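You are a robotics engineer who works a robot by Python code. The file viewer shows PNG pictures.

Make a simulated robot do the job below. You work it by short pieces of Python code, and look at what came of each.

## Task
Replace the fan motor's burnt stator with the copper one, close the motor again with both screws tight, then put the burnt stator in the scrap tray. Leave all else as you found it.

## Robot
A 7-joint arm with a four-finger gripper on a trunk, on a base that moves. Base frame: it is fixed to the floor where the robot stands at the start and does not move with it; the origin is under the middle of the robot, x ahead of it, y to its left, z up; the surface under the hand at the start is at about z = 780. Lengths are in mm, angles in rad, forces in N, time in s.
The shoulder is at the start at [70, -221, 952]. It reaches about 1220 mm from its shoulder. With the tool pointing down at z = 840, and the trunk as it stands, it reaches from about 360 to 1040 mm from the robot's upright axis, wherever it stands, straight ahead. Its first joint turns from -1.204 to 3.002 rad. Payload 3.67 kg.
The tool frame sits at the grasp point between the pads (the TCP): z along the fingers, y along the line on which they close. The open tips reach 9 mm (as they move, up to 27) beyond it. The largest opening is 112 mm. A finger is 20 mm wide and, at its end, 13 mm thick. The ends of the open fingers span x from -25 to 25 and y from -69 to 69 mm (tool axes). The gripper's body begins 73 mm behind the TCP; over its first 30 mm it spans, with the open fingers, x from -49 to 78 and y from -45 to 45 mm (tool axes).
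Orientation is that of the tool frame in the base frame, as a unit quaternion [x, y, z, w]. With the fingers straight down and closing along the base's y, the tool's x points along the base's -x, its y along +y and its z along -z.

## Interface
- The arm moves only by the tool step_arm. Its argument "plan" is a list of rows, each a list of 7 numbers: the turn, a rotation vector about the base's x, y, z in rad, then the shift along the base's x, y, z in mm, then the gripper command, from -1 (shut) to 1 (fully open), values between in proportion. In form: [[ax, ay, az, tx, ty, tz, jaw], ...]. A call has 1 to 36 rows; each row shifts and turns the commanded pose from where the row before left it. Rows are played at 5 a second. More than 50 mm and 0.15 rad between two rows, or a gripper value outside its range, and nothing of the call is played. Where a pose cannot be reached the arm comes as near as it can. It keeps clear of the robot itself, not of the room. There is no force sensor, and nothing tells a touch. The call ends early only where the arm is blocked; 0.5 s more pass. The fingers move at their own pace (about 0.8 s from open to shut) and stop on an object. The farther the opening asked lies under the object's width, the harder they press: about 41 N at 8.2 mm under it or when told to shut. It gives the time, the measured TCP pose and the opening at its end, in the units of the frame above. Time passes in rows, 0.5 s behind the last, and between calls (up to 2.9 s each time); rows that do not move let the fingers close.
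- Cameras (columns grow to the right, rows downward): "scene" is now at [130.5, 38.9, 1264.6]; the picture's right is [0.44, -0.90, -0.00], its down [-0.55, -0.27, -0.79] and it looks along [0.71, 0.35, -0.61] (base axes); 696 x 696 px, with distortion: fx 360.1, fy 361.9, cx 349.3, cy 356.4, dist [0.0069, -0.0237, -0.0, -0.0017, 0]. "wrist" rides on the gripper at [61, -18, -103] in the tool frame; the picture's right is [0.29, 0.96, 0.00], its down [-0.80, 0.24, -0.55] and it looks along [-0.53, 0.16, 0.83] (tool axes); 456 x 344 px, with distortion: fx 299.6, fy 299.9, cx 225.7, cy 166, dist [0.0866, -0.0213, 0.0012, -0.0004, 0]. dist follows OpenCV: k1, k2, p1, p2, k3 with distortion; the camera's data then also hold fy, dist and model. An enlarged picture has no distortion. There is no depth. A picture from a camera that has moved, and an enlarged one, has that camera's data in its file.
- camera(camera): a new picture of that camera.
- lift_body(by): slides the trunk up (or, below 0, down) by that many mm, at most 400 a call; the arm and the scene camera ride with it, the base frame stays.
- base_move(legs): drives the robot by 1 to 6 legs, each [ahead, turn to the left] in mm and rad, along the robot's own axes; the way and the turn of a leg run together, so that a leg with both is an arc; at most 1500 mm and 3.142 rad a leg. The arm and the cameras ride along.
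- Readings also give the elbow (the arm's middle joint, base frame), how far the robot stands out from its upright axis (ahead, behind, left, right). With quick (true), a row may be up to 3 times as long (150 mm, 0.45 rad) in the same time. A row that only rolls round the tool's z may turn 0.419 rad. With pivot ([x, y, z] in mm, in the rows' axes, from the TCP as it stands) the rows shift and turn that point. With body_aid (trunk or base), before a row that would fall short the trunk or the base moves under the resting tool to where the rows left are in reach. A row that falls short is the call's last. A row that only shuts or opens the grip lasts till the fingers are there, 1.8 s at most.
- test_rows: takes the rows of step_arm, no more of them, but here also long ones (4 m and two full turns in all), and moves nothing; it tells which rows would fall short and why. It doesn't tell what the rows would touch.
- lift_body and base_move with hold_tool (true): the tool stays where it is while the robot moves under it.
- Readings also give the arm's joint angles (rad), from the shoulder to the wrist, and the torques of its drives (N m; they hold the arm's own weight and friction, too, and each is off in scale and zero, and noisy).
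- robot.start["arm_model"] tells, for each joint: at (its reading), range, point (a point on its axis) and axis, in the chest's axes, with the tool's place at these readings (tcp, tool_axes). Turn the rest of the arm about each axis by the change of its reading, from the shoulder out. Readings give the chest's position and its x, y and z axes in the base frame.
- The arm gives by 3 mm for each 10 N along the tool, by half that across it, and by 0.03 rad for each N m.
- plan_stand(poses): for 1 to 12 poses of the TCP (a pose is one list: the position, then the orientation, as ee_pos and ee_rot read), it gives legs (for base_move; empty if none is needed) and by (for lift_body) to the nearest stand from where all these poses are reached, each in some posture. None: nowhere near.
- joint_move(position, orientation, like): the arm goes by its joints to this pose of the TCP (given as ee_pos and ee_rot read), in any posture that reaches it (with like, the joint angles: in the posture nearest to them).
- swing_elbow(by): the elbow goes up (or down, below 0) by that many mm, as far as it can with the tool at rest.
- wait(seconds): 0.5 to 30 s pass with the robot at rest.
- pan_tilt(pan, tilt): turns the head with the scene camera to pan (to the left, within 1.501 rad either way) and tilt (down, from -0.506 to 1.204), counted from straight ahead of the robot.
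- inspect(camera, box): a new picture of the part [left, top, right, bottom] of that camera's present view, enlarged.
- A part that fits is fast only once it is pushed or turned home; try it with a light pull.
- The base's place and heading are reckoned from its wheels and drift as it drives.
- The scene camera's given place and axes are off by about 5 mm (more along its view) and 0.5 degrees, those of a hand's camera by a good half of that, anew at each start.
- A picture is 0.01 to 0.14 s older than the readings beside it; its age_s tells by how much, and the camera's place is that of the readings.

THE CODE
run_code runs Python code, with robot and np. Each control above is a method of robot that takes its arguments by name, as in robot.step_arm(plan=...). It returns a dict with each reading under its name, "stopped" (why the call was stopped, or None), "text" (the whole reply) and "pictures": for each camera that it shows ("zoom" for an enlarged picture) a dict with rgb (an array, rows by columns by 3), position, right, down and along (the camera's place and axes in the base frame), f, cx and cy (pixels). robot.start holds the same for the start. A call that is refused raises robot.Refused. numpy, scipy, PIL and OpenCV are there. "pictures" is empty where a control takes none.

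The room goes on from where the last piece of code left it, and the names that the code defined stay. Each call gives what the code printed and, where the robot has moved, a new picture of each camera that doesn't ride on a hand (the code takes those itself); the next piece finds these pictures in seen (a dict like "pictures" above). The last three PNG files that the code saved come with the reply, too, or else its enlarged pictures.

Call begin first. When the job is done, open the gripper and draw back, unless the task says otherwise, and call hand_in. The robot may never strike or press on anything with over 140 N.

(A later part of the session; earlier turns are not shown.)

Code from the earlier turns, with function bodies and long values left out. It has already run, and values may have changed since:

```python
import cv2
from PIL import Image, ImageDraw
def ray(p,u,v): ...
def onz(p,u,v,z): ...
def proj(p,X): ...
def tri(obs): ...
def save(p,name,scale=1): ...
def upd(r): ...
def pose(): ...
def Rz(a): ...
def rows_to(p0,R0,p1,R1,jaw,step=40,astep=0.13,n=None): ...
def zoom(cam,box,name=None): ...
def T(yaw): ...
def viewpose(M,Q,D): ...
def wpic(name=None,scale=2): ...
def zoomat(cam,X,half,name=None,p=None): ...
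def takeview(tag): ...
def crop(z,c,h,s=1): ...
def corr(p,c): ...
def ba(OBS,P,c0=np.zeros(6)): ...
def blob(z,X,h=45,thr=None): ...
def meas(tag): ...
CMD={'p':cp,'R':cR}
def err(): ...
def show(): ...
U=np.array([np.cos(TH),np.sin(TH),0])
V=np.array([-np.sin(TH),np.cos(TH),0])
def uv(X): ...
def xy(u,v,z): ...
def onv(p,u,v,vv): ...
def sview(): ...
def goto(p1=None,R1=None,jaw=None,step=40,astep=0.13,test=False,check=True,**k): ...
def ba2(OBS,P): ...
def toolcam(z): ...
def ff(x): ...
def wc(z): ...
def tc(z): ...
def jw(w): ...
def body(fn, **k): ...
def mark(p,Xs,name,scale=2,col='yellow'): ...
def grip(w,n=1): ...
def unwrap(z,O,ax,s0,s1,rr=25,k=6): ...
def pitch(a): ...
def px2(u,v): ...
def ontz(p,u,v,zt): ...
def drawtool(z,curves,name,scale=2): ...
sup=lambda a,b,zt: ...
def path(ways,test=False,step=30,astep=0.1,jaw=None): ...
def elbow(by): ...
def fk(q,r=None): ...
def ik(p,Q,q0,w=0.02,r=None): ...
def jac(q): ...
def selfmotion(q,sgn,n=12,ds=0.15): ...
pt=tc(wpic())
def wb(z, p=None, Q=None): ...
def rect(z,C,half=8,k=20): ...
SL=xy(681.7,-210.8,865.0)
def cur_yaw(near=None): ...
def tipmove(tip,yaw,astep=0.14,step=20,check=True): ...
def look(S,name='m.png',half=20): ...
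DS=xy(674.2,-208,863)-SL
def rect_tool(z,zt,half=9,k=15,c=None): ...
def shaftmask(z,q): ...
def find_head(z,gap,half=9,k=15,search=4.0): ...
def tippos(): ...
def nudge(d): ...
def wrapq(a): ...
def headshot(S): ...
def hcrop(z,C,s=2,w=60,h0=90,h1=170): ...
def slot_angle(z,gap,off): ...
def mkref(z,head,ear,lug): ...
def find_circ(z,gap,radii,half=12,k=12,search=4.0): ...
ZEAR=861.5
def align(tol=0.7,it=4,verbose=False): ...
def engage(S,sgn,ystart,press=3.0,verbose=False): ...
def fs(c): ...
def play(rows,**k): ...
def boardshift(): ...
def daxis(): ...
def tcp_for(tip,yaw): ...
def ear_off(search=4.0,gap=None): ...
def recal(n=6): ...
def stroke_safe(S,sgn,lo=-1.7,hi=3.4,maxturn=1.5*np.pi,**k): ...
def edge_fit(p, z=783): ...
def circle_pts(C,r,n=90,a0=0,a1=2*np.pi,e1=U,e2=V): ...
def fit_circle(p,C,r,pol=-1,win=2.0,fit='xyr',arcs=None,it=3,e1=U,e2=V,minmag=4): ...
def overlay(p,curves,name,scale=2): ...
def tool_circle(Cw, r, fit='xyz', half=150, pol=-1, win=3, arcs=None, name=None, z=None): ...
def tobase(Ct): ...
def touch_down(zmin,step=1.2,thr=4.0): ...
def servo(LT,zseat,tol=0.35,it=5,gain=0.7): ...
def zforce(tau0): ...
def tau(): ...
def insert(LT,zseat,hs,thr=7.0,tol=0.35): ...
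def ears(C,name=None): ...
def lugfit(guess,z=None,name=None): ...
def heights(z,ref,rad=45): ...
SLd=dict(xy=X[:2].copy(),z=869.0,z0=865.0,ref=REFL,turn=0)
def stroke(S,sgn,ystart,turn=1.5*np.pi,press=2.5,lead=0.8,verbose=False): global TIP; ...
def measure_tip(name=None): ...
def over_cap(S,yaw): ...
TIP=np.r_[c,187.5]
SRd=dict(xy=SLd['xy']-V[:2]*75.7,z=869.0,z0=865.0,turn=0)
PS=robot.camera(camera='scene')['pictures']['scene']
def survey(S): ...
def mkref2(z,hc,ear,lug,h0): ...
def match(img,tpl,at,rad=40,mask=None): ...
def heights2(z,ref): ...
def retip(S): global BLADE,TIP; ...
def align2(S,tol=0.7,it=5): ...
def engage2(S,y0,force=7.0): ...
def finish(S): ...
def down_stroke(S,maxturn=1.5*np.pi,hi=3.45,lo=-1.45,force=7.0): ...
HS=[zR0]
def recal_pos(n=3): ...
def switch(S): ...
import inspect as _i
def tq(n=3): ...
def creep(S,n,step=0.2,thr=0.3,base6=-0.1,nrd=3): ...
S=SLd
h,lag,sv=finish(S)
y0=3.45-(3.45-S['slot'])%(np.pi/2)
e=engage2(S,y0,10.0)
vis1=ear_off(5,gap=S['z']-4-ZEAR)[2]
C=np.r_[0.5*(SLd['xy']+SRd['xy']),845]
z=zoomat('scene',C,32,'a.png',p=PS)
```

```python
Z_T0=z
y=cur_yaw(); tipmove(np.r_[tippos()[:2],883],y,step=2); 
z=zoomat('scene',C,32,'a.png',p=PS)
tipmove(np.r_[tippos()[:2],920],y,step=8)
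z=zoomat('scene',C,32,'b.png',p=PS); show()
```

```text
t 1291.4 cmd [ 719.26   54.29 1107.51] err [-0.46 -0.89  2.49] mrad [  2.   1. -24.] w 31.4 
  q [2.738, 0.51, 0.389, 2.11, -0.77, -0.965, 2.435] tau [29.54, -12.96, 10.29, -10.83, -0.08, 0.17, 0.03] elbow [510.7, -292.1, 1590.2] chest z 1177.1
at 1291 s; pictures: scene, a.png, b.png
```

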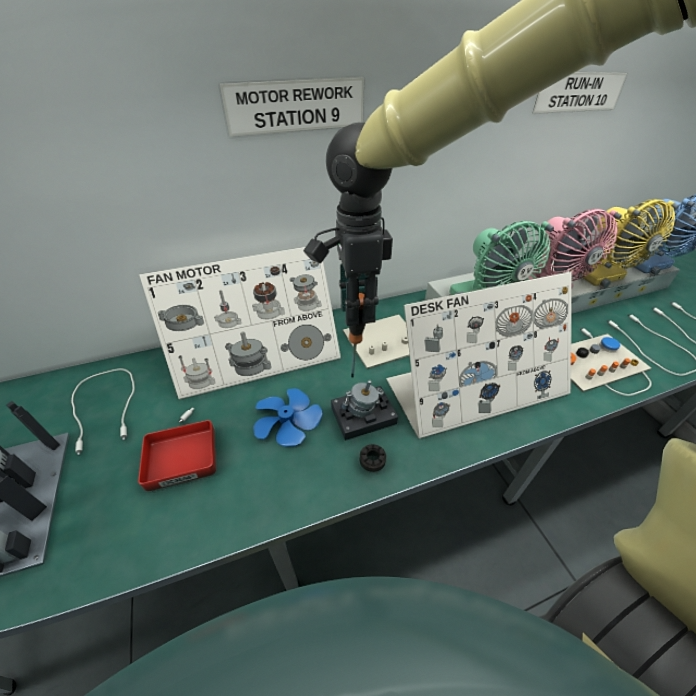

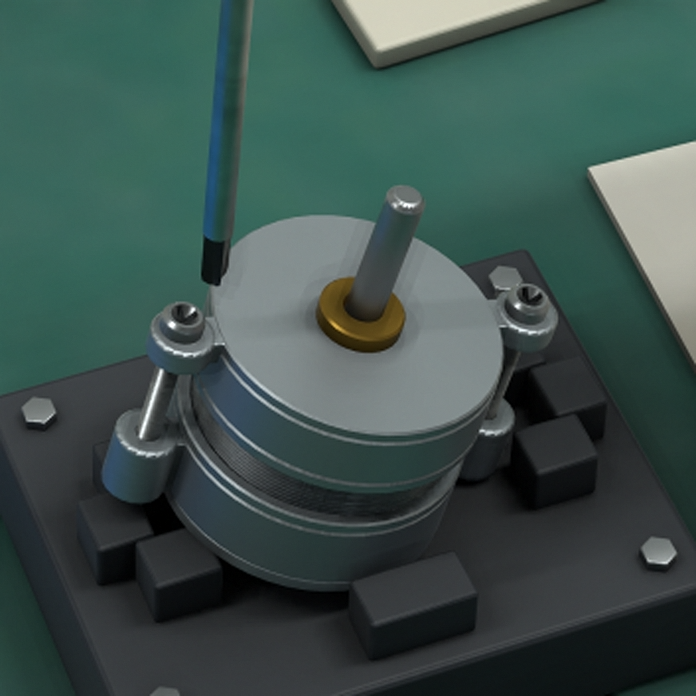

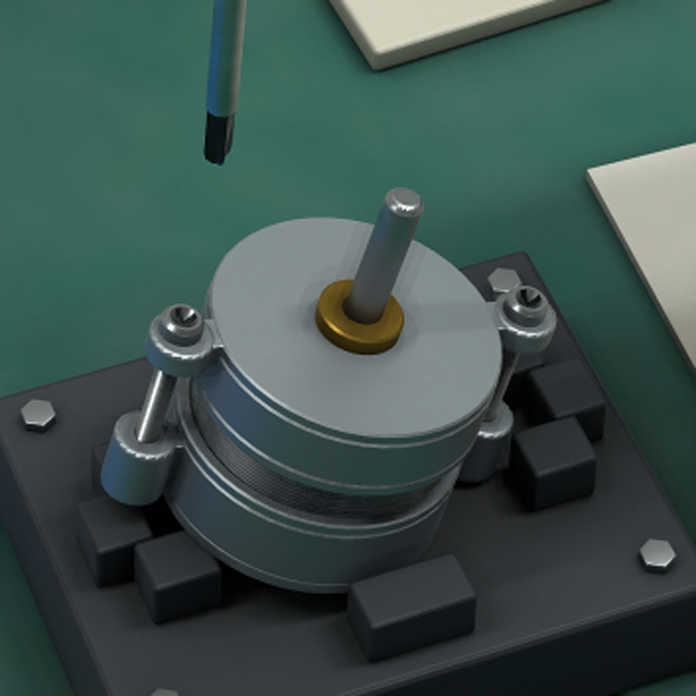

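```python
print(SL,SR,DS,ZEAR,uv(SL),uv(SR))
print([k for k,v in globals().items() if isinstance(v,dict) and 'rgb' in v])
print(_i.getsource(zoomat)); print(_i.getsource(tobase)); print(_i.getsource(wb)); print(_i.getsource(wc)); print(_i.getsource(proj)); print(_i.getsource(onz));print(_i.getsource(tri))
tipmove(xy(683,-175,915),-1.17); tipmove(xy(683,-175,880),-1.17,step=10)
Xc=xy(683,-225,835)
def tool_of(X):
    p,Q=pose(); return Q.inv().apply(np.array(X)-p)
WL=zoomat('wrist',tool_of(Xc),45,'a.png',p=pt); PL_=pose()
wpic('b.png'); show()
```

```text
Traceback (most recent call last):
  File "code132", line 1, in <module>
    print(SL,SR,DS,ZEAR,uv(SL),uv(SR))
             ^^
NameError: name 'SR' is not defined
at 1291 s; pictures: none, as the robot has not moved
```

```python
print(SL,DS,ZEAR,uv(SL))
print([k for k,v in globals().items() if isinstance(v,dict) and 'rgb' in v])
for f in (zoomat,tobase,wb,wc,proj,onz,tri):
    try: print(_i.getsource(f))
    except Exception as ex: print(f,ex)
tipmove(xy(683,-175,915),-1.17); tipmove(xy(683,-175,880),-1.17,step=10)
Xc=xy(683,-225,835)
def tool_of(X):
    p,Q=pose(); return Q.inv().apply(np.array(X)-p)
WL=zoomat('wrist',tool_of(Xc),45,'a.png',p=pt); PL_=pose()
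wpic('b.png'); show()
```

```text
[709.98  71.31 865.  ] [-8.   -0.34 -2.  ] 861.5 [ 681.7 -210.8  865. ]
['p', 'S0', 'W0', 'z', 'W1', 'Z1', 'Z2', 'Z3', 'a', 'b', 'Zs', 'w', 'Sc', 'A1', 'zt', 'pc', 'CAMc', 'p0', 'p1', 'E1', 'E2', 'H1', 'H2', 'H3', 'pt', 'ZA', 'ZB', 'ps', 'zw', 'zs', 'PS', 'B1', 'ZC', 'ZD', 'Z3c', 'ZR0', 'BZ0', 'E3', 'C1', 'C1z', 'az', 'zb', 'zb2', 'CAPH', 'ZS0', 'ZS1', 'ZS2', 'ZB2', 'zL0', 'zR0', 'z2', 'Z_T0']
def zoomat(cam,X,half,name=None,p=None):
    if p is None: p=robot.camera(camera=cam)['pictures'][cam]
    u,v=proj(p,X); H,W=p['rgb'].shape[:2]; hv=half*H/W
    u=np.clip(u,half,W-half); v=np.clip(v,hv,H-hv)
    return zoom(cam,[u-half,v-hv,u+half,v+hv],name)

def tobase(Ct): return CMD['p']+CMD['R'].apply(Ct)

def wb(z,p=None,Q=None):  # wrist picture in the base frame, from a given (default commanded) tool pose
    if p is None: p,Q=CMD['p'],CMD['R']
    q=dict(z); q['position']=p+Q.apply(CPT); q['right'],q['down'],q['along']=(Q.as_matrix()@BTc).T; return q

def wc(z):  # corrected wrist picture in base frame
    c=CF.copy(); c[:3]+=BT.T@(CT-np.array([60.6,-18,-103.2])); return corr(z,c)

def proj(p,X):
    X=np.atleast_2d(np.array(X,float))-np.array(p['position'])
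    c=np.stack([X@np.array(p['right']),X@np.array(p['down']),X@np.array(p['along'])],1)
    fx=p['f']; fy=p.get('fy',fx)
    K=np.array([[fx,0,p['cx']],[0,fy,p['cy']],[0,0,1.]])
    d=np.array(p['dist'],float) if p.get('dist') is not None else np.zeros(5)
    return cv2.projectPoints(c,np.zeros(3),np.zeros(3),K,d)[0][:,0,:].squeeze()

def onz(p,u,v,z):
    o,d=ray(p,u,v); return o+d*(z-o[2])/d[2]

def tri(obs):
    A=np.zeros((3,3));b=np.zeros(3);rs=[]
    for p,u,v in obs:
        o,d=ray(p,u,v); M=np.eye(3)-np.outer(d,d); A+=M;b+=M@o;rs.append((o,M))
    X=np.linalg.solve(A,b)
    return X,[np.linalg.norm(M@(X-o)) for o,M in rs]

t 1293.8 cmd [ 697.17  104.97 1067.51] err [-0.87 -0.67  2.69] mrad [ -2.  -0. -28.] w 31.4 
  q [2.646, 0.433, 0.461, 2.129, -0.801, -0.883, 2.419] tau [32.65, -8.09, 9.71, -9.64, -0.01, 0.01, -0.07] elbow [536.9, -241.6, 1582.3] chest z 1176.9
at 1294 s; pictures: scene, a.png, b.png
```

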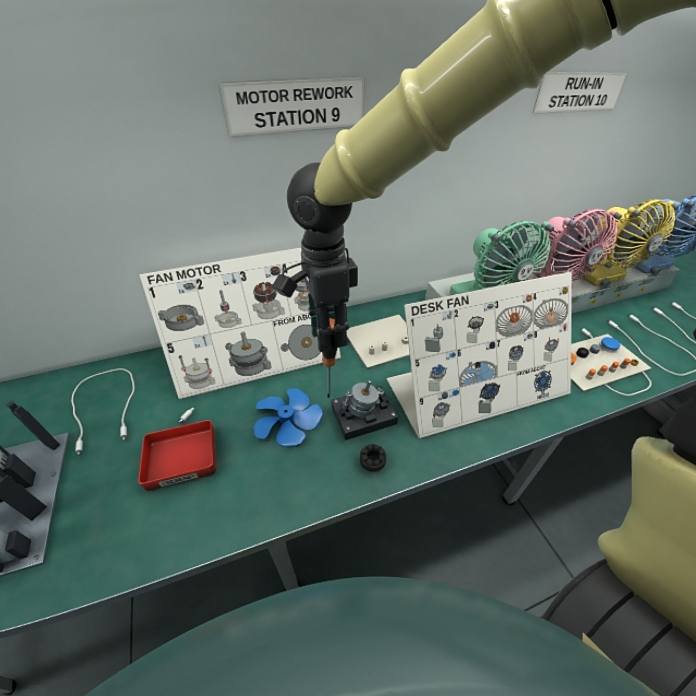

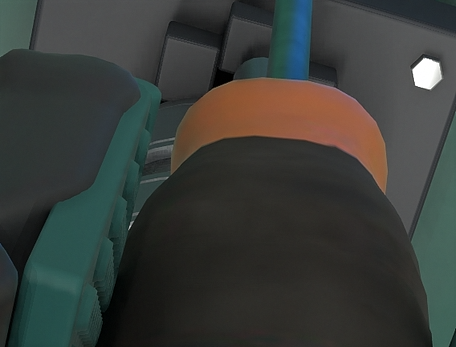

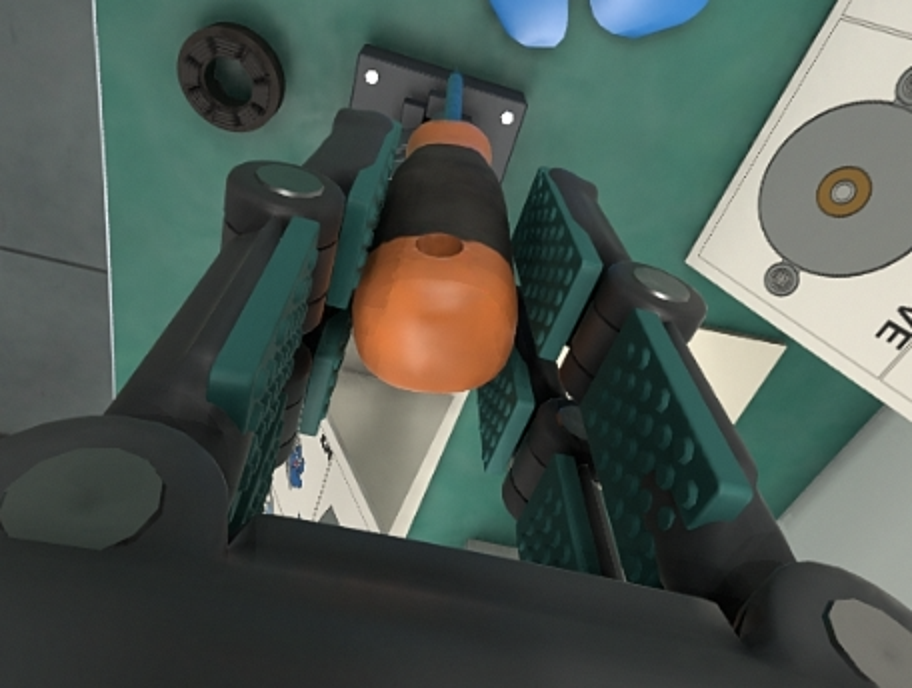

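```python
for k in ['ZS0','ZS1','ZS2','ZB2','BZ0','ZR0','Z3c','ZA','ZB','ZC','ZD','zb','zb2']:
    g=globals()[k]; print(k,g['rgb'].shape,np.round(g['position'],0),round(g['f']))
ims=[cv2.resize(globals()[k]['rgb'],(464,464)) for k in ['ZS0','ZS1','ZS2','ZB2','ZA','ZB']]
Image.fromarray(np.vstack([np.hstack(ims[:3]),np.hstack(ims[3:])])).save('c.png')
tipmove(xy(683,-175,915),-1.17); tipmove(xy(690,-170,915),0.4); tipmove(xy(700,-150,880),0.4,step=10)
WF=zoomat('wrist',tool_of(xy(683,-245,835)),62,'a.png',p=pt); PF_=pose()
wpic('b.png'); show()
```

```text
ZS0 (696, 696, 3) [ 207.   52. 1385.] 4226
ZS1 (696, 696, 3) [ 207.   52. 1385.] 4226
ZS2 (696, 696, 3) [ 207.   52. 1384.] 4226
ZB2 (696, 696, 3) [ 211.   51. 1385.] 3576
BZ0 (696, 696, 3) [ 210.   51. 1383.] 1459
ZR0 (696, 696, 3) [ 211.   51. 1384.] 4226
Z3c (696, 696, 3) [ 128.   34. 1274.] 910
ZA (347, 456, 3) [ 660.   38. 1192.] 1208
ZB (696, 696, 3) [ 211.   51. 1383.] 2781
ZC (696, 696, 3) [ 211.   51. 1384.] 2778
ZD (696, 696, 3) [ 211.   51. 1384.] 2273
zb (696, 696, 3) [ 211.   49. 1384.] 4226
zb2 (696, 696, 3) [ 211.   50. 1384.] 2781
t 1298.9 cmd [ 702.97  134.37 1067.51] err [-1.37  1.53  2.99] mrad [ -1.  -3. -22.] w 31.4 
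  q [2.431, 0.614, 0.768, 2.093, -1.054, -1.098, 1.077] tau [35.69, -9.44, 14.63, -8.54, -0.07, 0.13, -0.07] elbow [614.0, -293.9, 1490.8] chest z 1176.7
at 1299 s; pictures: scene, c.png, a.png, b.png
```

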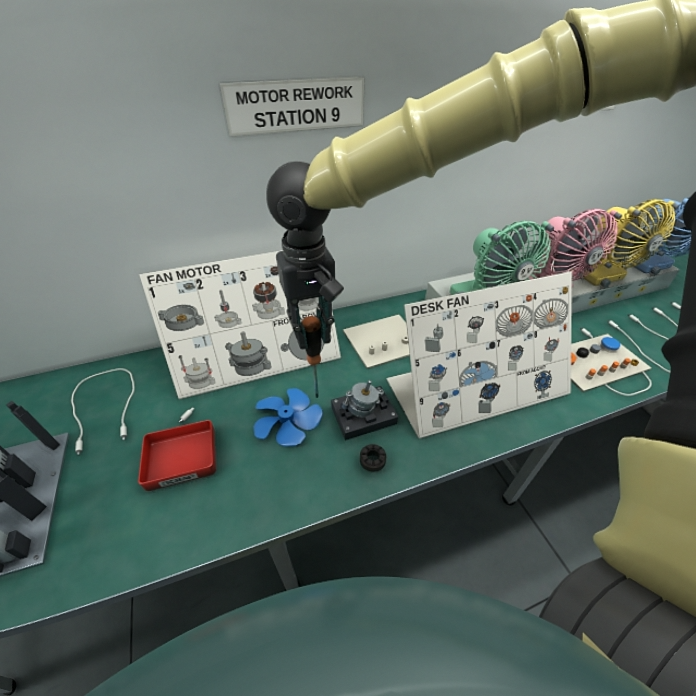

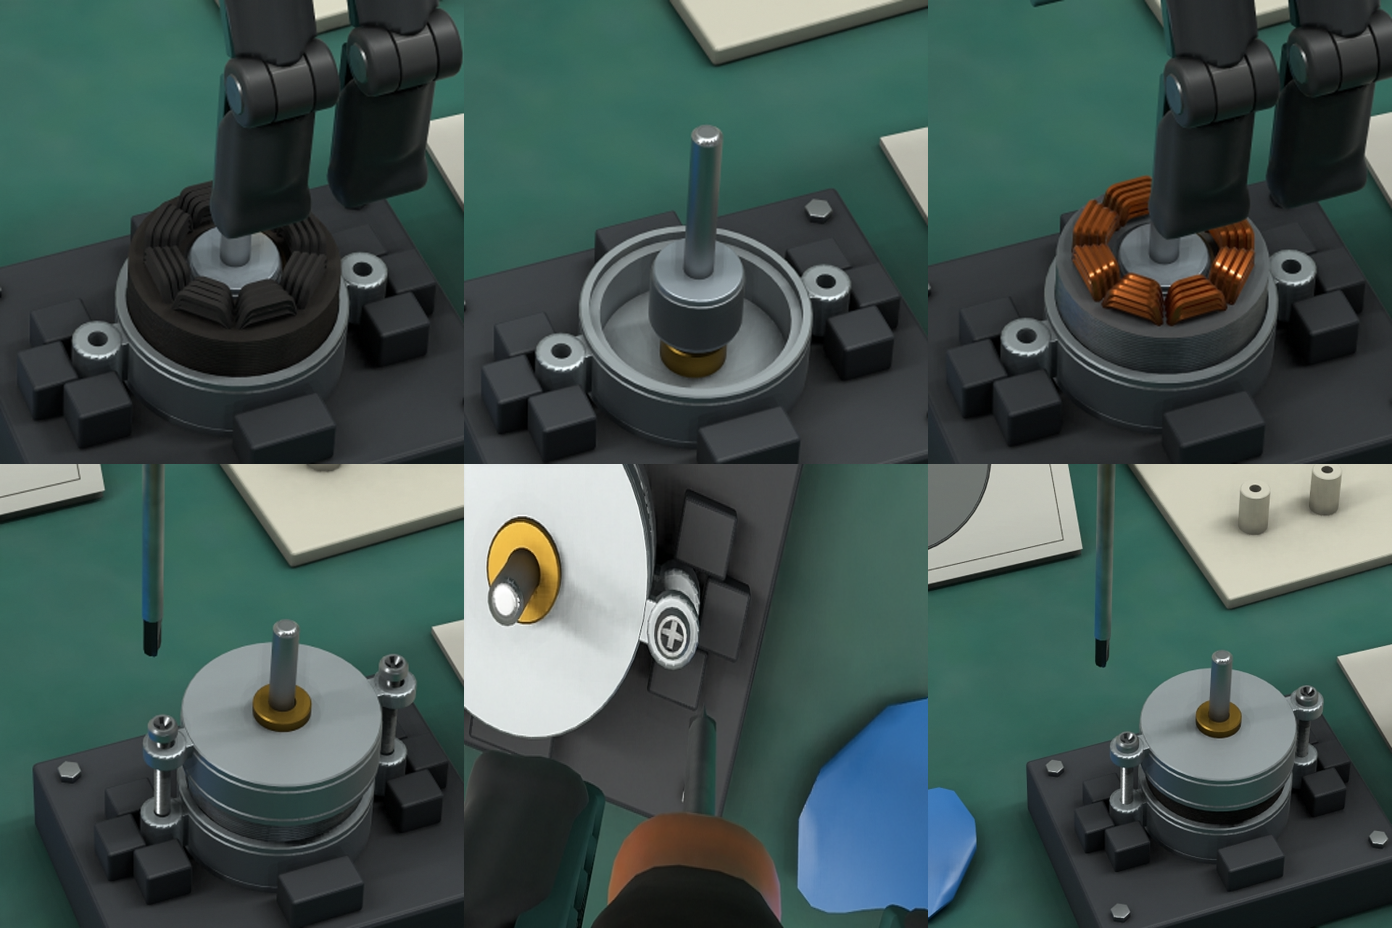

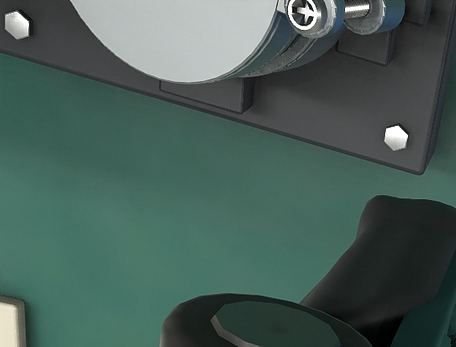

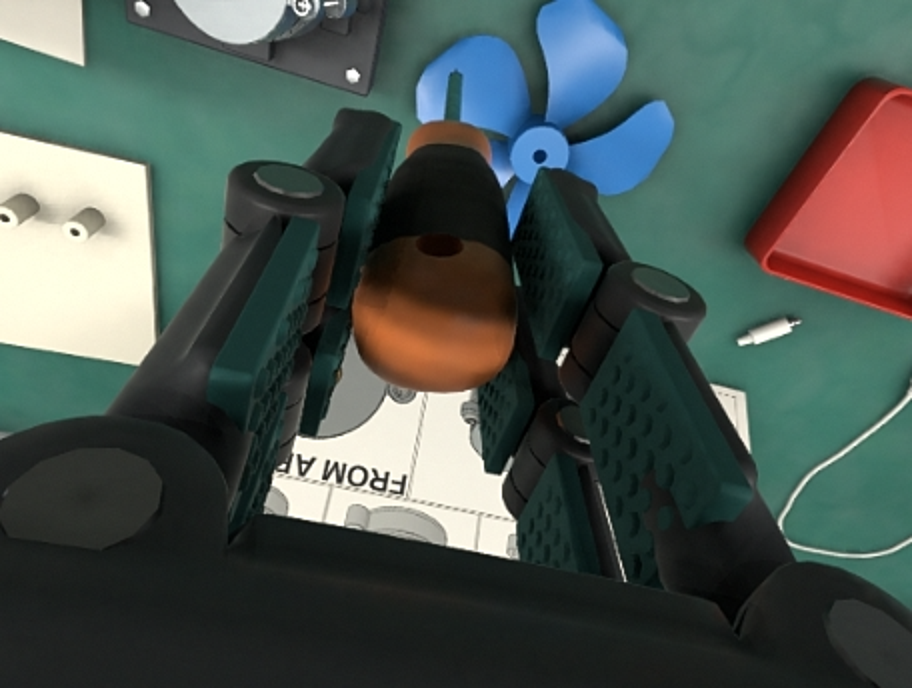

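```python
tipmove(xy(625,-135,870),0.4,step=12)
WF=zoomat('wrist',tool_of(xy(683,-245,835)),62,'a.png',p=pt); PF_=pose()
WF2=zoomat('wrist',tool_of(xy(683,-212,828)),38,'c.png',p=pt)
zT=zoomat('scene',C,32,'b.png',p=PS); show()
```

```text
t 1300.6 cmd [ 628.05  118.98 1057.51] err [ 0.45 -0.48  3.99] mrad [ -1.  -3. -22.] w 31.4 
  q [2.491, 0.628, 0.766, 2.264, -1.079, -1.049, 1.21] tau [31.14, -9.21, 13.32, -8.18, 0.05, 0.0, -0.12] elbow [595.3, -306.7, 1507.7] chest z 1176.3
at 1301 s; pictures: scene, a.png, c.png, b.png
```

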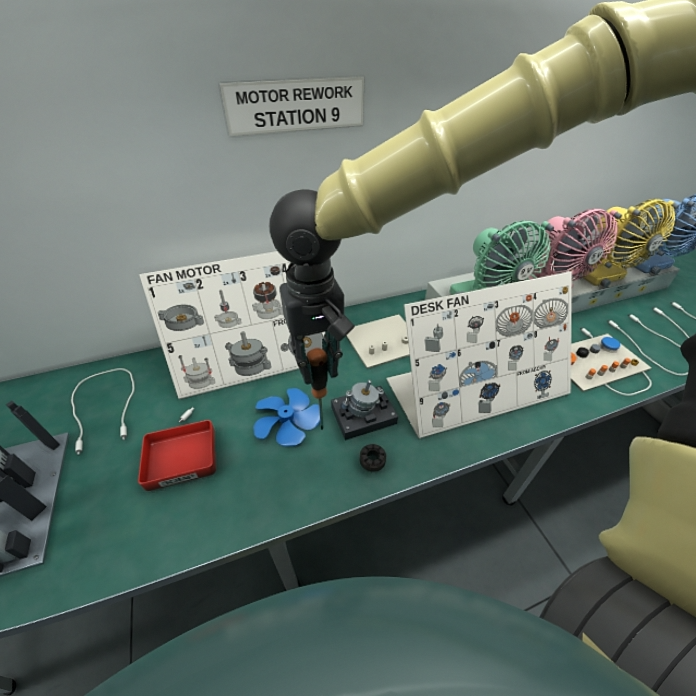

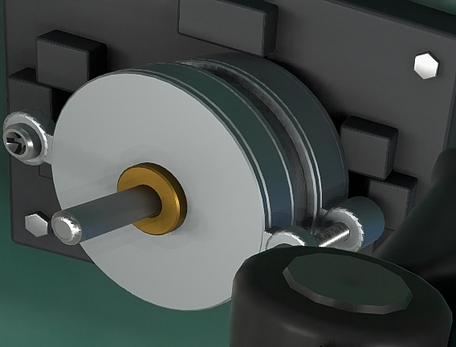

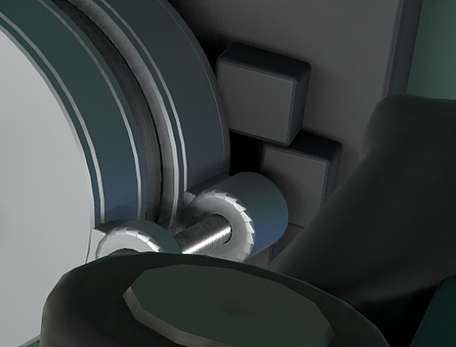

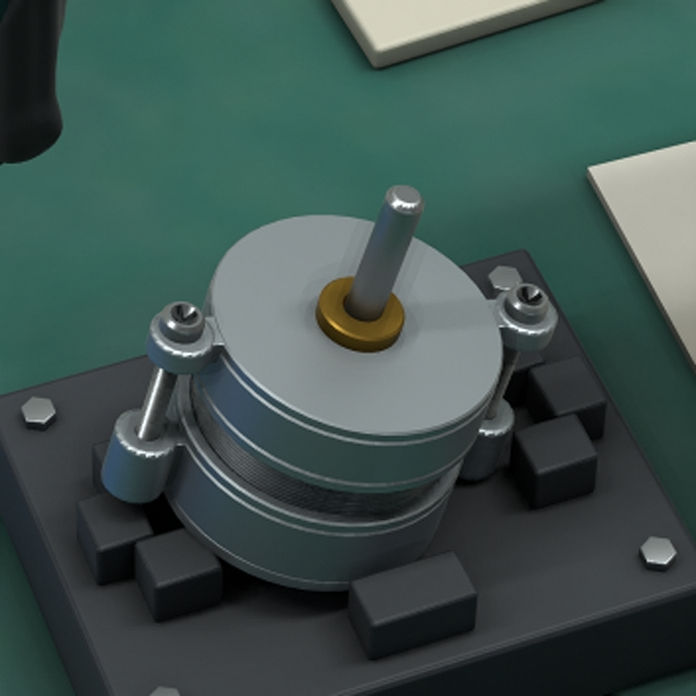

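```python
zc=dict(zT); zc['position']=np.array(zT['position'])-DS
W=wb(WF,*PF_); W2=wb(WF2,*PF_)
for n,s,w in [('shaft',(404,197),(67,229)),('Rhead',(530,297),(18,143)),('Llugtop',(150,436),(342,230)),('bolt FL',None,None),('bolt BR',(504,277),(36,224))]:
    if s is None: continue
    X,r=tri([(zc,*s),(W,*w)]); print(n,uv(X),np.round(r,2))
print('FL side block corner', [uv(onz(W2,*q,z_)) for z_ in (815,) for q in [(222,58),(296,80),(286,146),(216,122)]])
print('end block', [uv(onz(W2,*q,z_)) for z_ in (815,) for q in [(266,146),(328,163)]])
for n,s in [('FLside top BL',(137,545)),('FLside top BR',(197,532)),('FLside top FR',(221,568)),('FLside top FL',(160,583)),('end top BL',(78,505)),('end top FL',(101,541)),('end top FR',(150,529))]:
    print(n,[uv(onz(zc,*s,z_)) for z_ in (815,820)])
X,r=tri([(zc,160,583),(W2,296,80)]); print(uv(X),r)
X,r=tri([(zc,221,568),(W2,222,58)]); print(uv(X),r)
X,r=tri([(zc,101,541),(W2,328,163)]); print(uv(X),r)
print(uv(np.r_[SLd['xy'],865]),uv(np.r_[SRd['xy'],865]))
```

```text
shaft [ 684.97 -263.95  895.44] [0.68 0.68]
Rhead [ 683.37 -293.75  853.77] [0.54 0.54]
Llugtop [ 688.84 -210.78  839.33] [0.78 0.78]
bolt BR [ 726.2  -310.68  806.46] [0.09 0.09]
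FL side block corner [array([ 667.01, -217.75,  815.  ]), array([ 667.24, -204.14,  815.  ]), array([ 679.68, -204.27,  815.  ]), array([ 678.8 , -217.48,  815.  ])]
end block [array([ 680.69, -207.9 ,  815.  ]), array([ 680.7 , -196.18,  815.  ])]
FLside top BL [array([ 680.75, -205.46,  815.  ]), array([ 677.28, -204.2 ,  820.  ])]
FLside top BR [array([ 679.35, -218.36,  815.  ]), array([ 675.88, -217.  ,  820.  ])]
FLside top FR [array([ 668.96, -219.66,  815.  ]), array([ 665.57, -218.29,  820.  ])]
FLside top FL [array([ 669.99, -206.49,  815.  ]), array([ 666.59, -205.22,  820.  ])]
end top BL [array([ 694.93, -197.53,  815.  ]), array([ 691.35, -196.32,  820.  ])]
end top FL [array([ 684.43, -198.81,  815.  ]), array([ 680.92, -197.59,  820.  ])]
end top FR [array([ 683.63, -209.46,  815.  ]), array([ 680.13, -208.16,  820.  ])]
[ 664.63 -203.64  823.11] [np.float64(0.7971340020365333), np.float64(0.7971340020364818)]
[ 665.19 -217.36  820.68] [np.float64(0.7319464428186218), np.float64(0.7319464428186876)]
[ 676.67 -195.35  826.34] [np.float64(0.7243455815447958), np.float64(0.724345581544803)]
[ 683.39 -215.    865.  ] [ 682.24 -291.5   865.  ]
at 1301 s; pictures: none, as the robot has not moved
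```

```python
tipmove(xy(640,-150,920),0.4); tipmove(xy(683,-170,920),-1.17); tipmove(xy(702,-226,912),-1.17,step=12)
WT=zoomat('wrist',tool_of(xy(685,-208,825)),38,None,p=pt); PT_=pose()
Image.fromarray(cv2.resize(WT['rgb'],None,fx=2,fy=2,interpolation=cv2.INTER_CUBIC)).save('a.png')
zT2=zoomat('scene',xy(685,-212,828)+DS,14,'b.png',p=PS); show()
```

```text
t 1306.2 cmd [ 734.53   65.4  1099.51] err [ 2.17 -0.5   2.89] mrad [  4.  -2. -24.] w 31.4 
  q [2.684, 0.52, 0.428, 2.072, -0.805, -0.977, 2.32] tau [32.53, -12.76, 11.04, -10.49, 0.03, 0.14, -0.04] elbow [530.3, -290.3, 1575.2] chest z 1177.2
at 1306 s; pictures: scene, a.png, b.png
```

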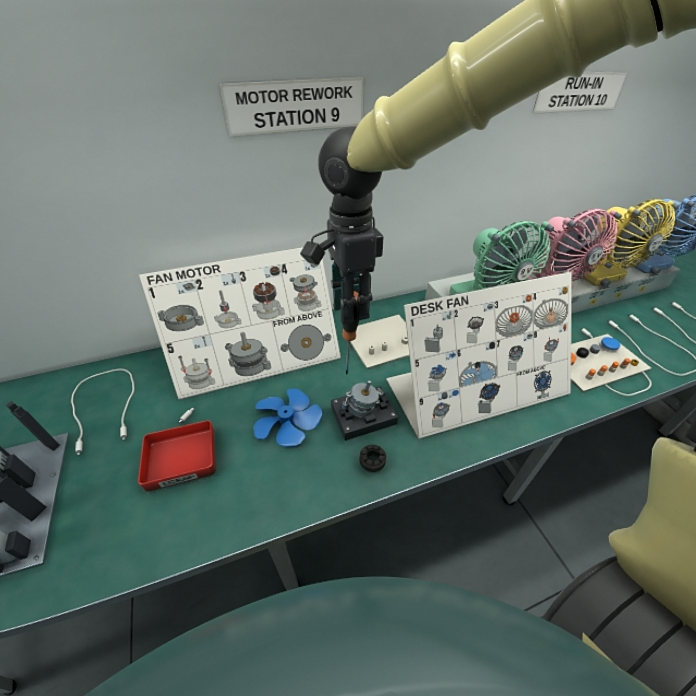

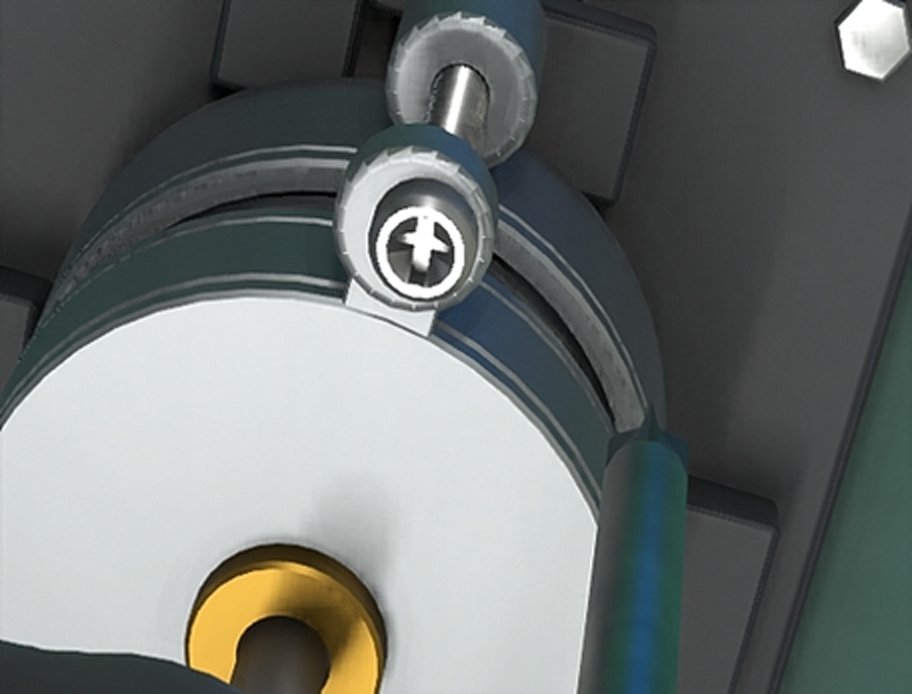

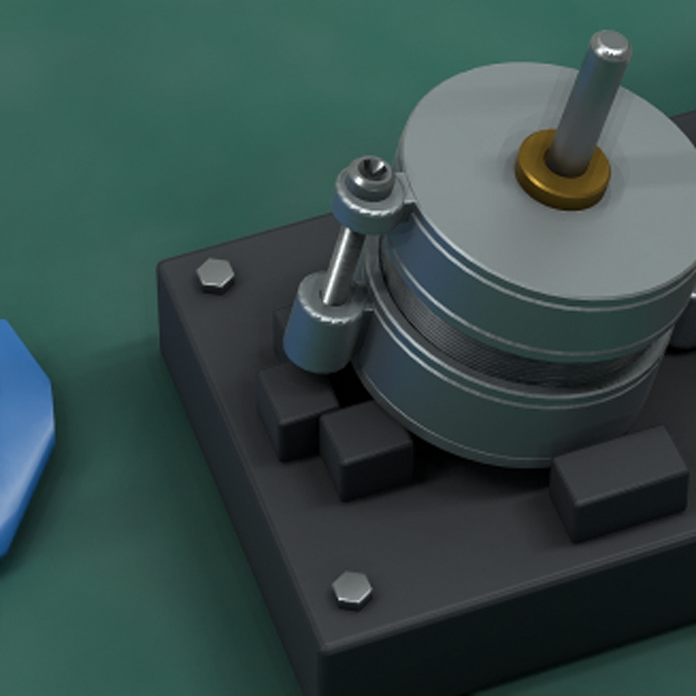

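```python
recal_pos(6)
tipmove(xy(692,-185,915),-1.17); tipmove(xy(692,-185,915),0.4); tipmove(xy(692,-188,848),0.4,step=10)
def look2(tag=''):
    a=zoomat('scene',xy(685,-222,838)+DS,24,None,p=PS)
    b=zoomat('wrist',TIP+[0,-12,8],38,None,p=pt)
    Image.fromarray(np.hstack([a['rgb'],cv2.resize(b['rgb'],(915,696),interpolation=cv2.INTER_CUBIC)])).save(f'a{tag}.png'); return a,b
a,b=look2(); Pq=pose(); show(); print(uv(Pq[0]+Pq[1].apply(TIP)))
```

```text
re-registered [0.38 0.37 3.49]
t 1311.9 cmd [ 710.4    96.25 1035.51] err [2.1  2.25 0.09] mrad [  2.  -0. -26.] w 31.4 
  q [2.421, 0.675, 0.7, 2.129, -1.122, -1.059, 1.058] tau [35.64, -11.48, 14.55, -6.85, -0.06, 0.03, -0.09] elbow [614.0, -321.5, 1475.9] chest z 1176.6
[ 695.06 -186.36  848.09]
at 1312 s; pictures: scene, a.png
```

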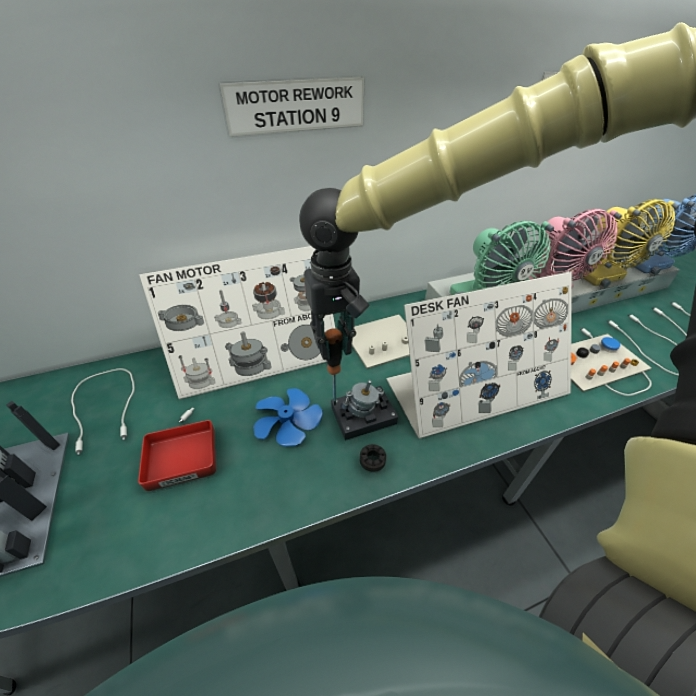

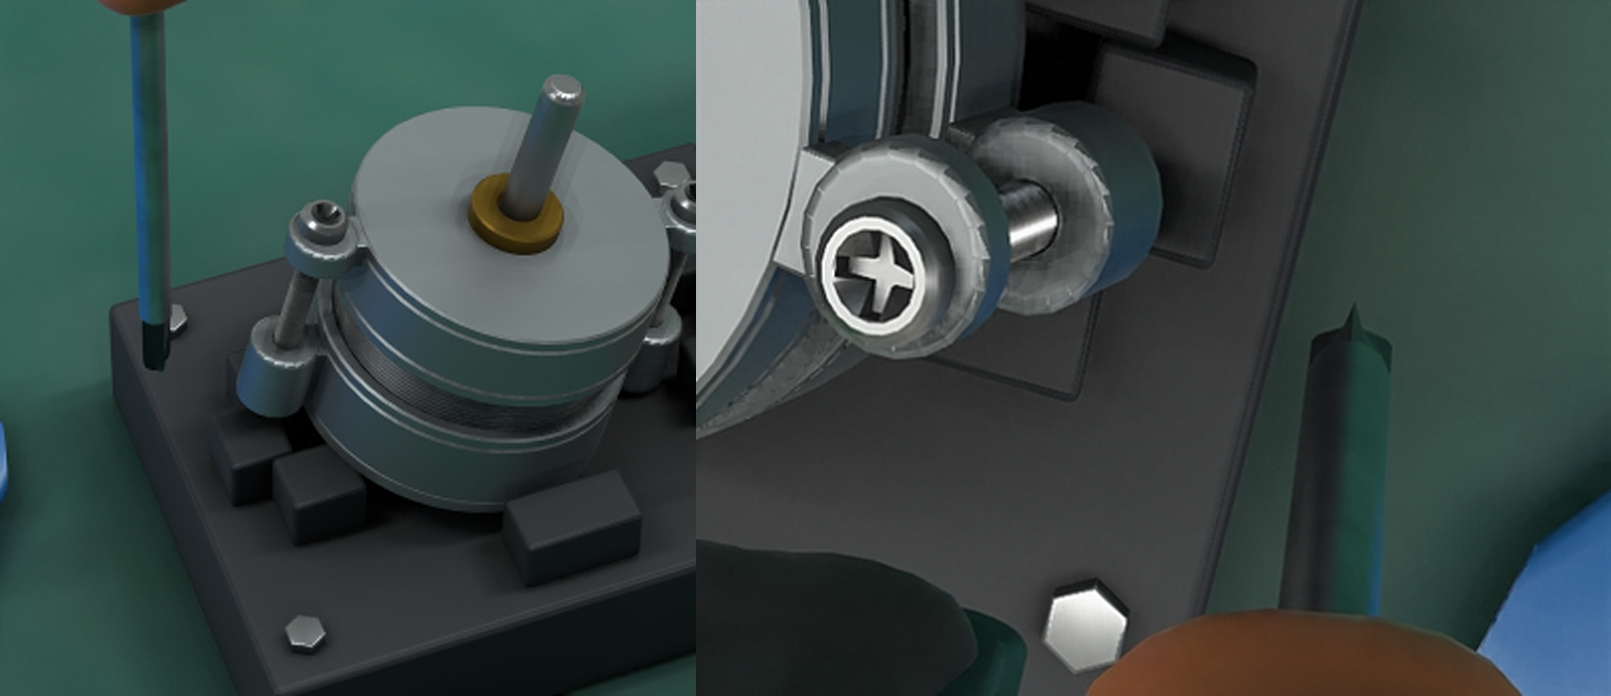

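```python
def pair(a,b,P,pts):
    zc=dict(a); zc['position']=np.array(a['position'])-DS; W=wb(b,*P); k=456/915; out={}
    for n,(s,w) in pts.items():
        X,r=tri([(zc,*s),(W,(w[0]-696)*k,w[1]*k)]); out[n]=X; print(n,uv(X),np.round(r[0],2),'tool',P[1].inv().apply(X-P[0]))
    return out
O=pair(a,b,Pq,dict(tip=((157,370),(1350,335)),lug=((286,343),(1020,216)),head=((324,212),(873,275)),endFL=((235,466),(1252,75)),endBL=((212,424),(1208,265))))
```

```text
tip [ 689.32 -184.63  843.56] 0.53 tool [  8.13   1.72 191.95]
lug [ 688.42 -210.51  840.79] 0.36 tool [  8.4  -24.18 194.67]
head [ 687.69 -217.98  877.21] 0.37 tool [  8.42 -31.62 158.24]
endFL [ 677.04 -195.74  823.37] 0.28 tool [ 20.41  -9.73 211.94]
endBL [ 692.12 -195.99  817.88] 0.73 tool [  5.42  -9.6  217.65]
at 1312 s; pictures: none, as the robot has not moved
```

```python
def nuv(du,dv,dz=0,n=1):
    d=du*np.array(U)+dv*np.array(V); d=np.r_[d[:2],dz]
    goto(CMD['p']+d,CMD['R'],step=max(np.linalg.norm(d)/n,0.1)+1e-6,test=False) if False else [nudge(d/n) for _ in range(n)]
nuv(4.3,-4,-12.6,2); nuv(0,-9.2,0,2)
a,b=look2(); Pq=pose(); show()
```

```text
t 1314.3 cmd [ 719.5    85.77 1022.91] err [ 1.6  -2.07 -1.51] mrad [  2.   4. -26.] w 31.4 
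  q [2.409, 0.696, 0.679, 2.128, -1.147, -1.051, 1.042] tau [35.11, -12.78, 14.87, -6.93, -0.01, 0.05, -0.04] elbow [620.1, -330.9, 1462.8] chest z 1176.8
at 1314 s; pictures: scene, a.png
```

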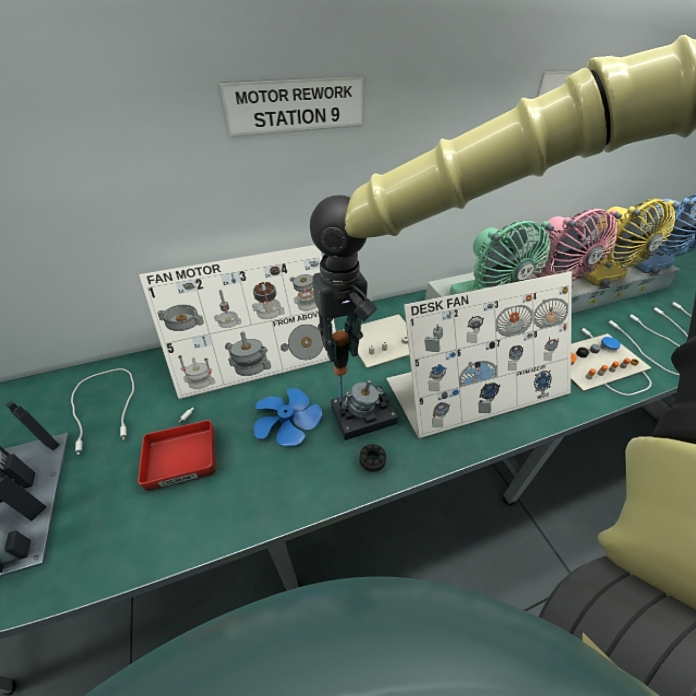

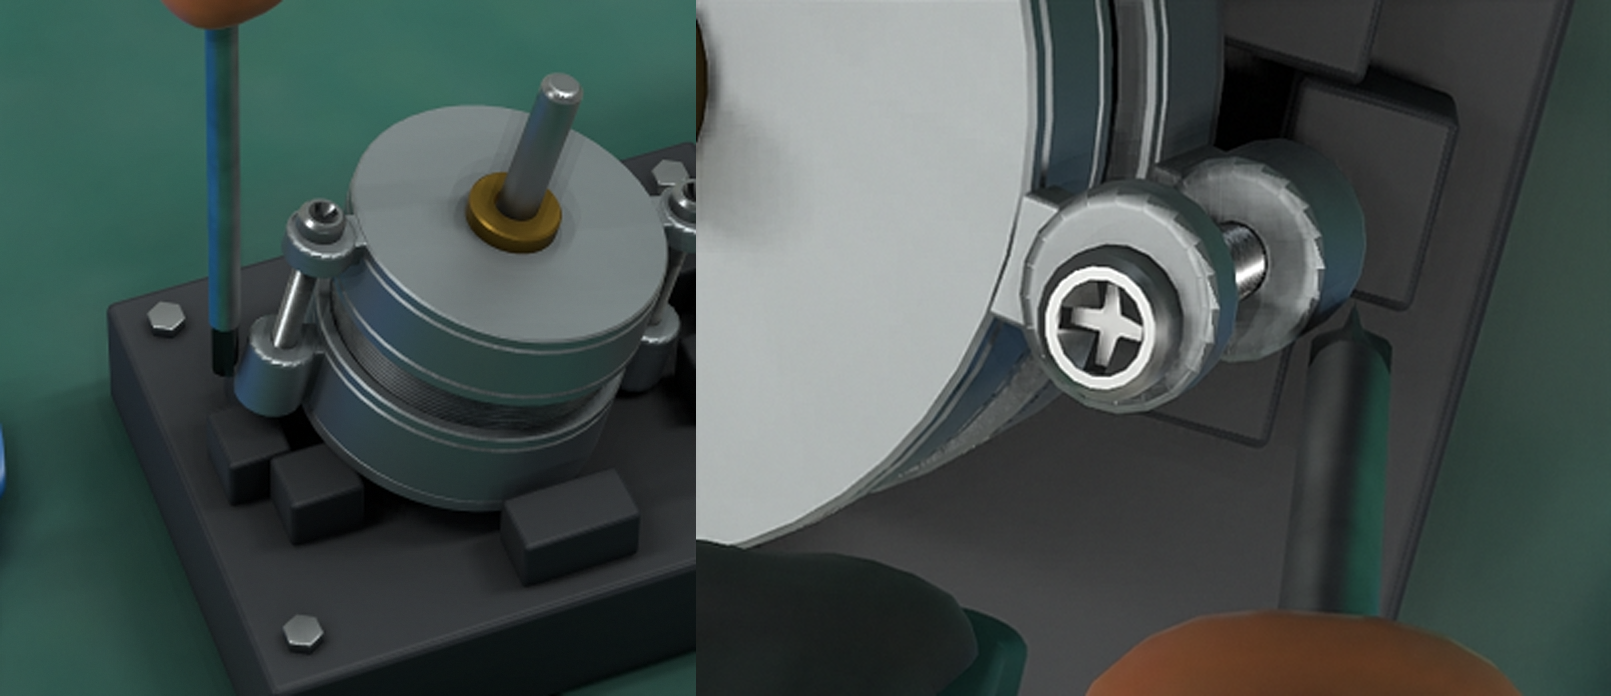

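```python
ims=[]
for i in range(4):
    nuv(-0.5,-1.1)
    ims.append(zoomat('scene',xy(685,-235,845)+DS,26,None,p=PS)['rgb'])
    print(err()[0],tau())
Image.fromarray(np.hstack([cv2.resize(i,(400,400)) for i in ims])).save('b.png')
a,b=look2(); show()
```

```text
[ 1.33 -0.96 -0.41] [ 35.19 -12.38  14.69  -6.4    0.07   0.03  -0.09]
[0.17 0.25 0.19] [ 35.07 -11.81  14.38  -6.4   -0.04  -0.13  -0.08]
[0.6  0.76 0.29] [ 34.11 -12.14  13.38  -6.2   -0.09  -0.76  -0.04]
[-0.67  0.56  0.29] [ 34.68 -12.    12.54  -6.1   -0.07  -1.04  -0.1 ]
t 1316.2 cmd [ 719.37   80.94 1022.91] err [-0.67  0.56  0.29] mrad [ 17.  -2. -26.] w 31.4 
  q [2.417, 0.71, 0.674, 2.138, -1.154, -1.044, 1.044] tau [34.68, -12.0, 12.54, -6.1, -0.07, -1.04, -0.1] elbow [615.9, -338.4, 1464.4] chest z 1176.7
at 1316 s; pictures: scene, b.png, a.png
```

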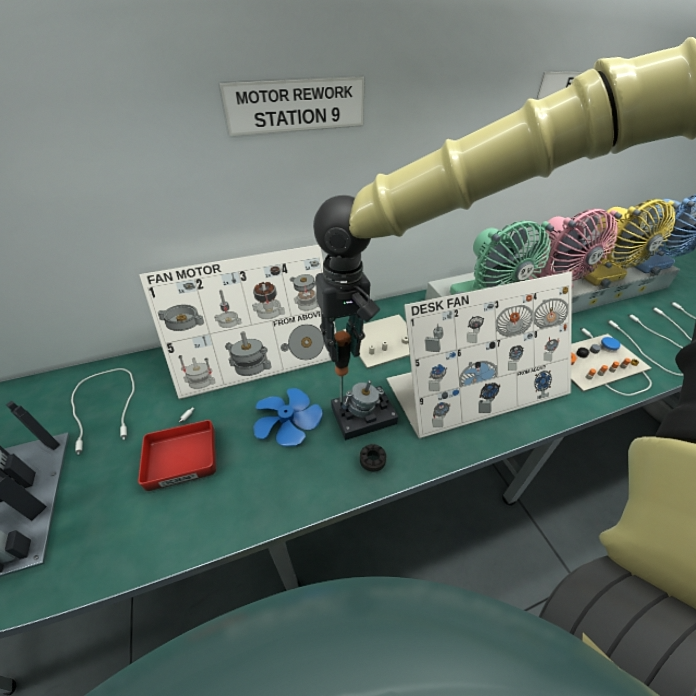

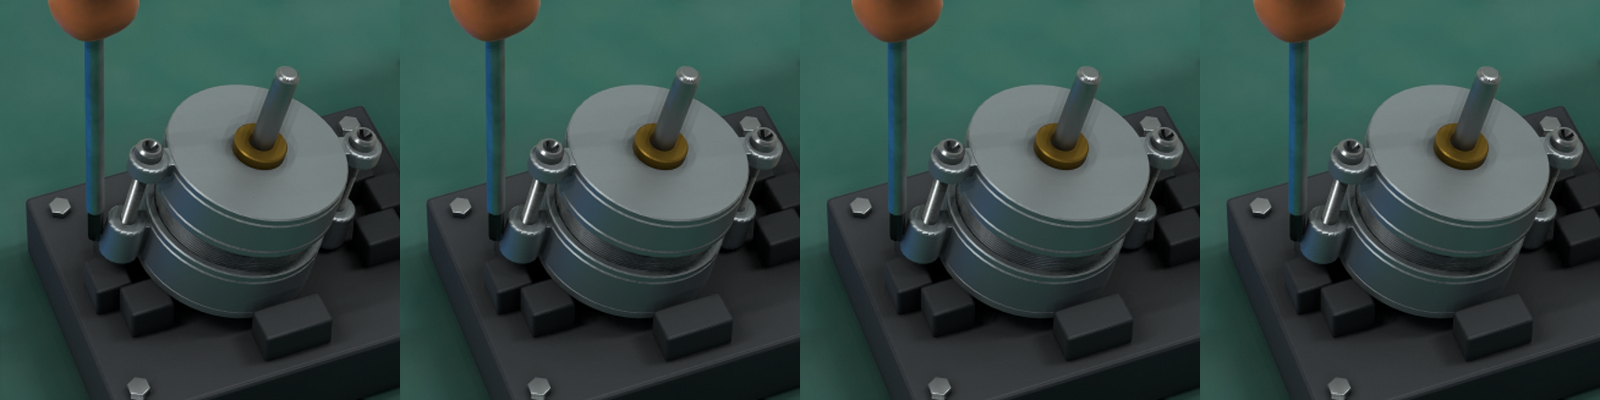

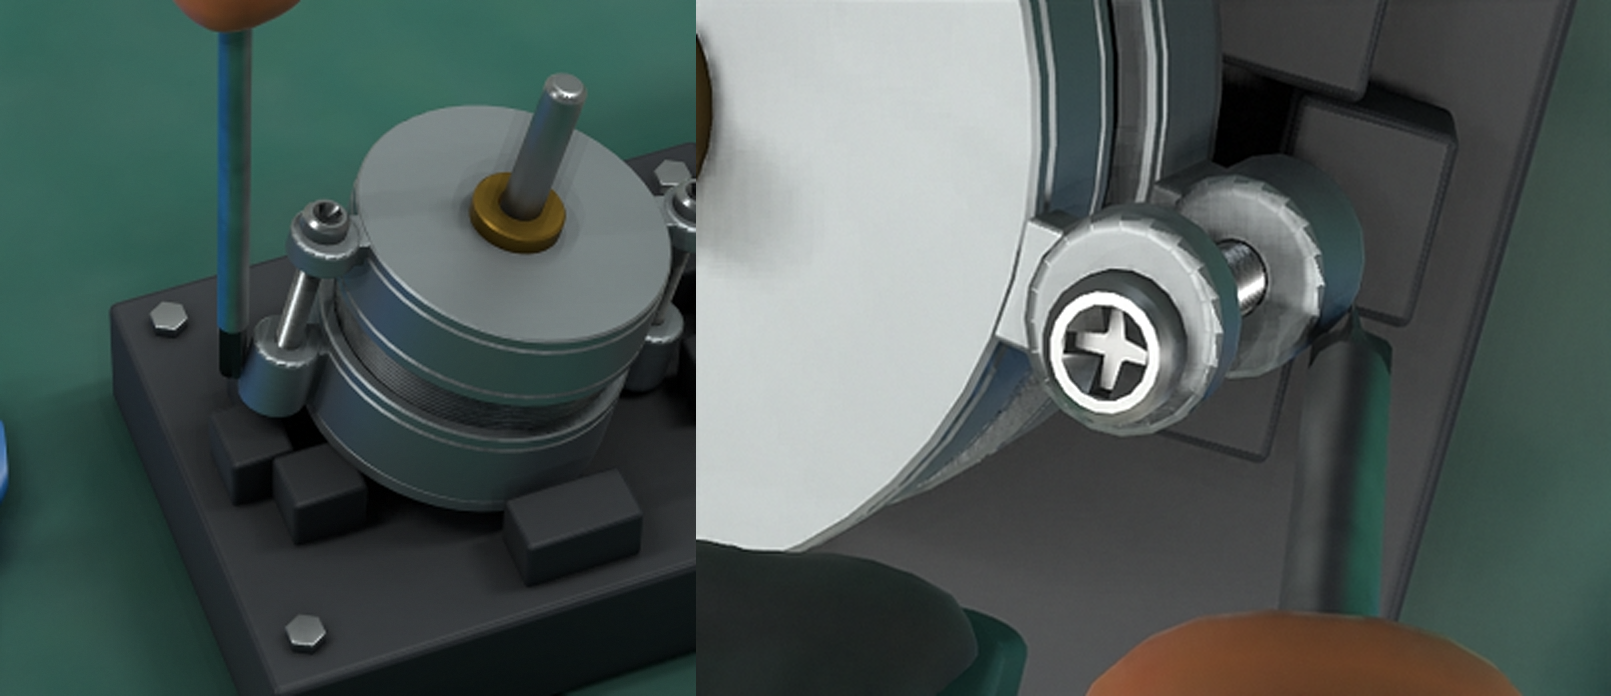

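```python
ims=[]
for i in range(3):
    nuv(-0.4,-1.0)
    ims.append(zoomat('scene',xy(685,-235,845)+DS,26,None,p=PS)['rgb'])
    print(err(),tau())
Image.fromarray(np.hstack([cv2.resize(i,(500,500)) for i in ims])).save('b.png')
a,b=look2(); show()
```

```text
(array([-1.09,  1.14,  0.29]), array([ 17.38,  -3.47, -25.51])) [ 33.66 -11.71  12.92  -6.11   0.07  -1.14  -0.17]
(array([ 1.29,  1.32, -0.71]), array([ 22.86,  -0.32, -25.47])) [ 34.04 -11.93  12.47  -6.11  -0.35  -1.56  -0.15]
(array([ 0.77,  2.59, -0.31]), array([ 25.99,   4.4 , -25.44])) [ 34.39 -12.44  12.17  -6.37  -0.57  -1.83  -0.08]
t 1317.7 cmd [ 719.43   77.71 1022.91] err [ 0.77  2.59 -0.31] mrad [ 26.   4. -25.] w 31.4 
  q [2.419, 0.724, 0.672, 2.14, -1.152, -1.038, 1.033] tau [34.39, -12.44, 12.17, -6.37, -0.57, -1.83, -0.08] elbow [614.8, -348.8, 1458.9] chest z 1176.6
at 1318 s; pictures: scene, b.png, a.png
```

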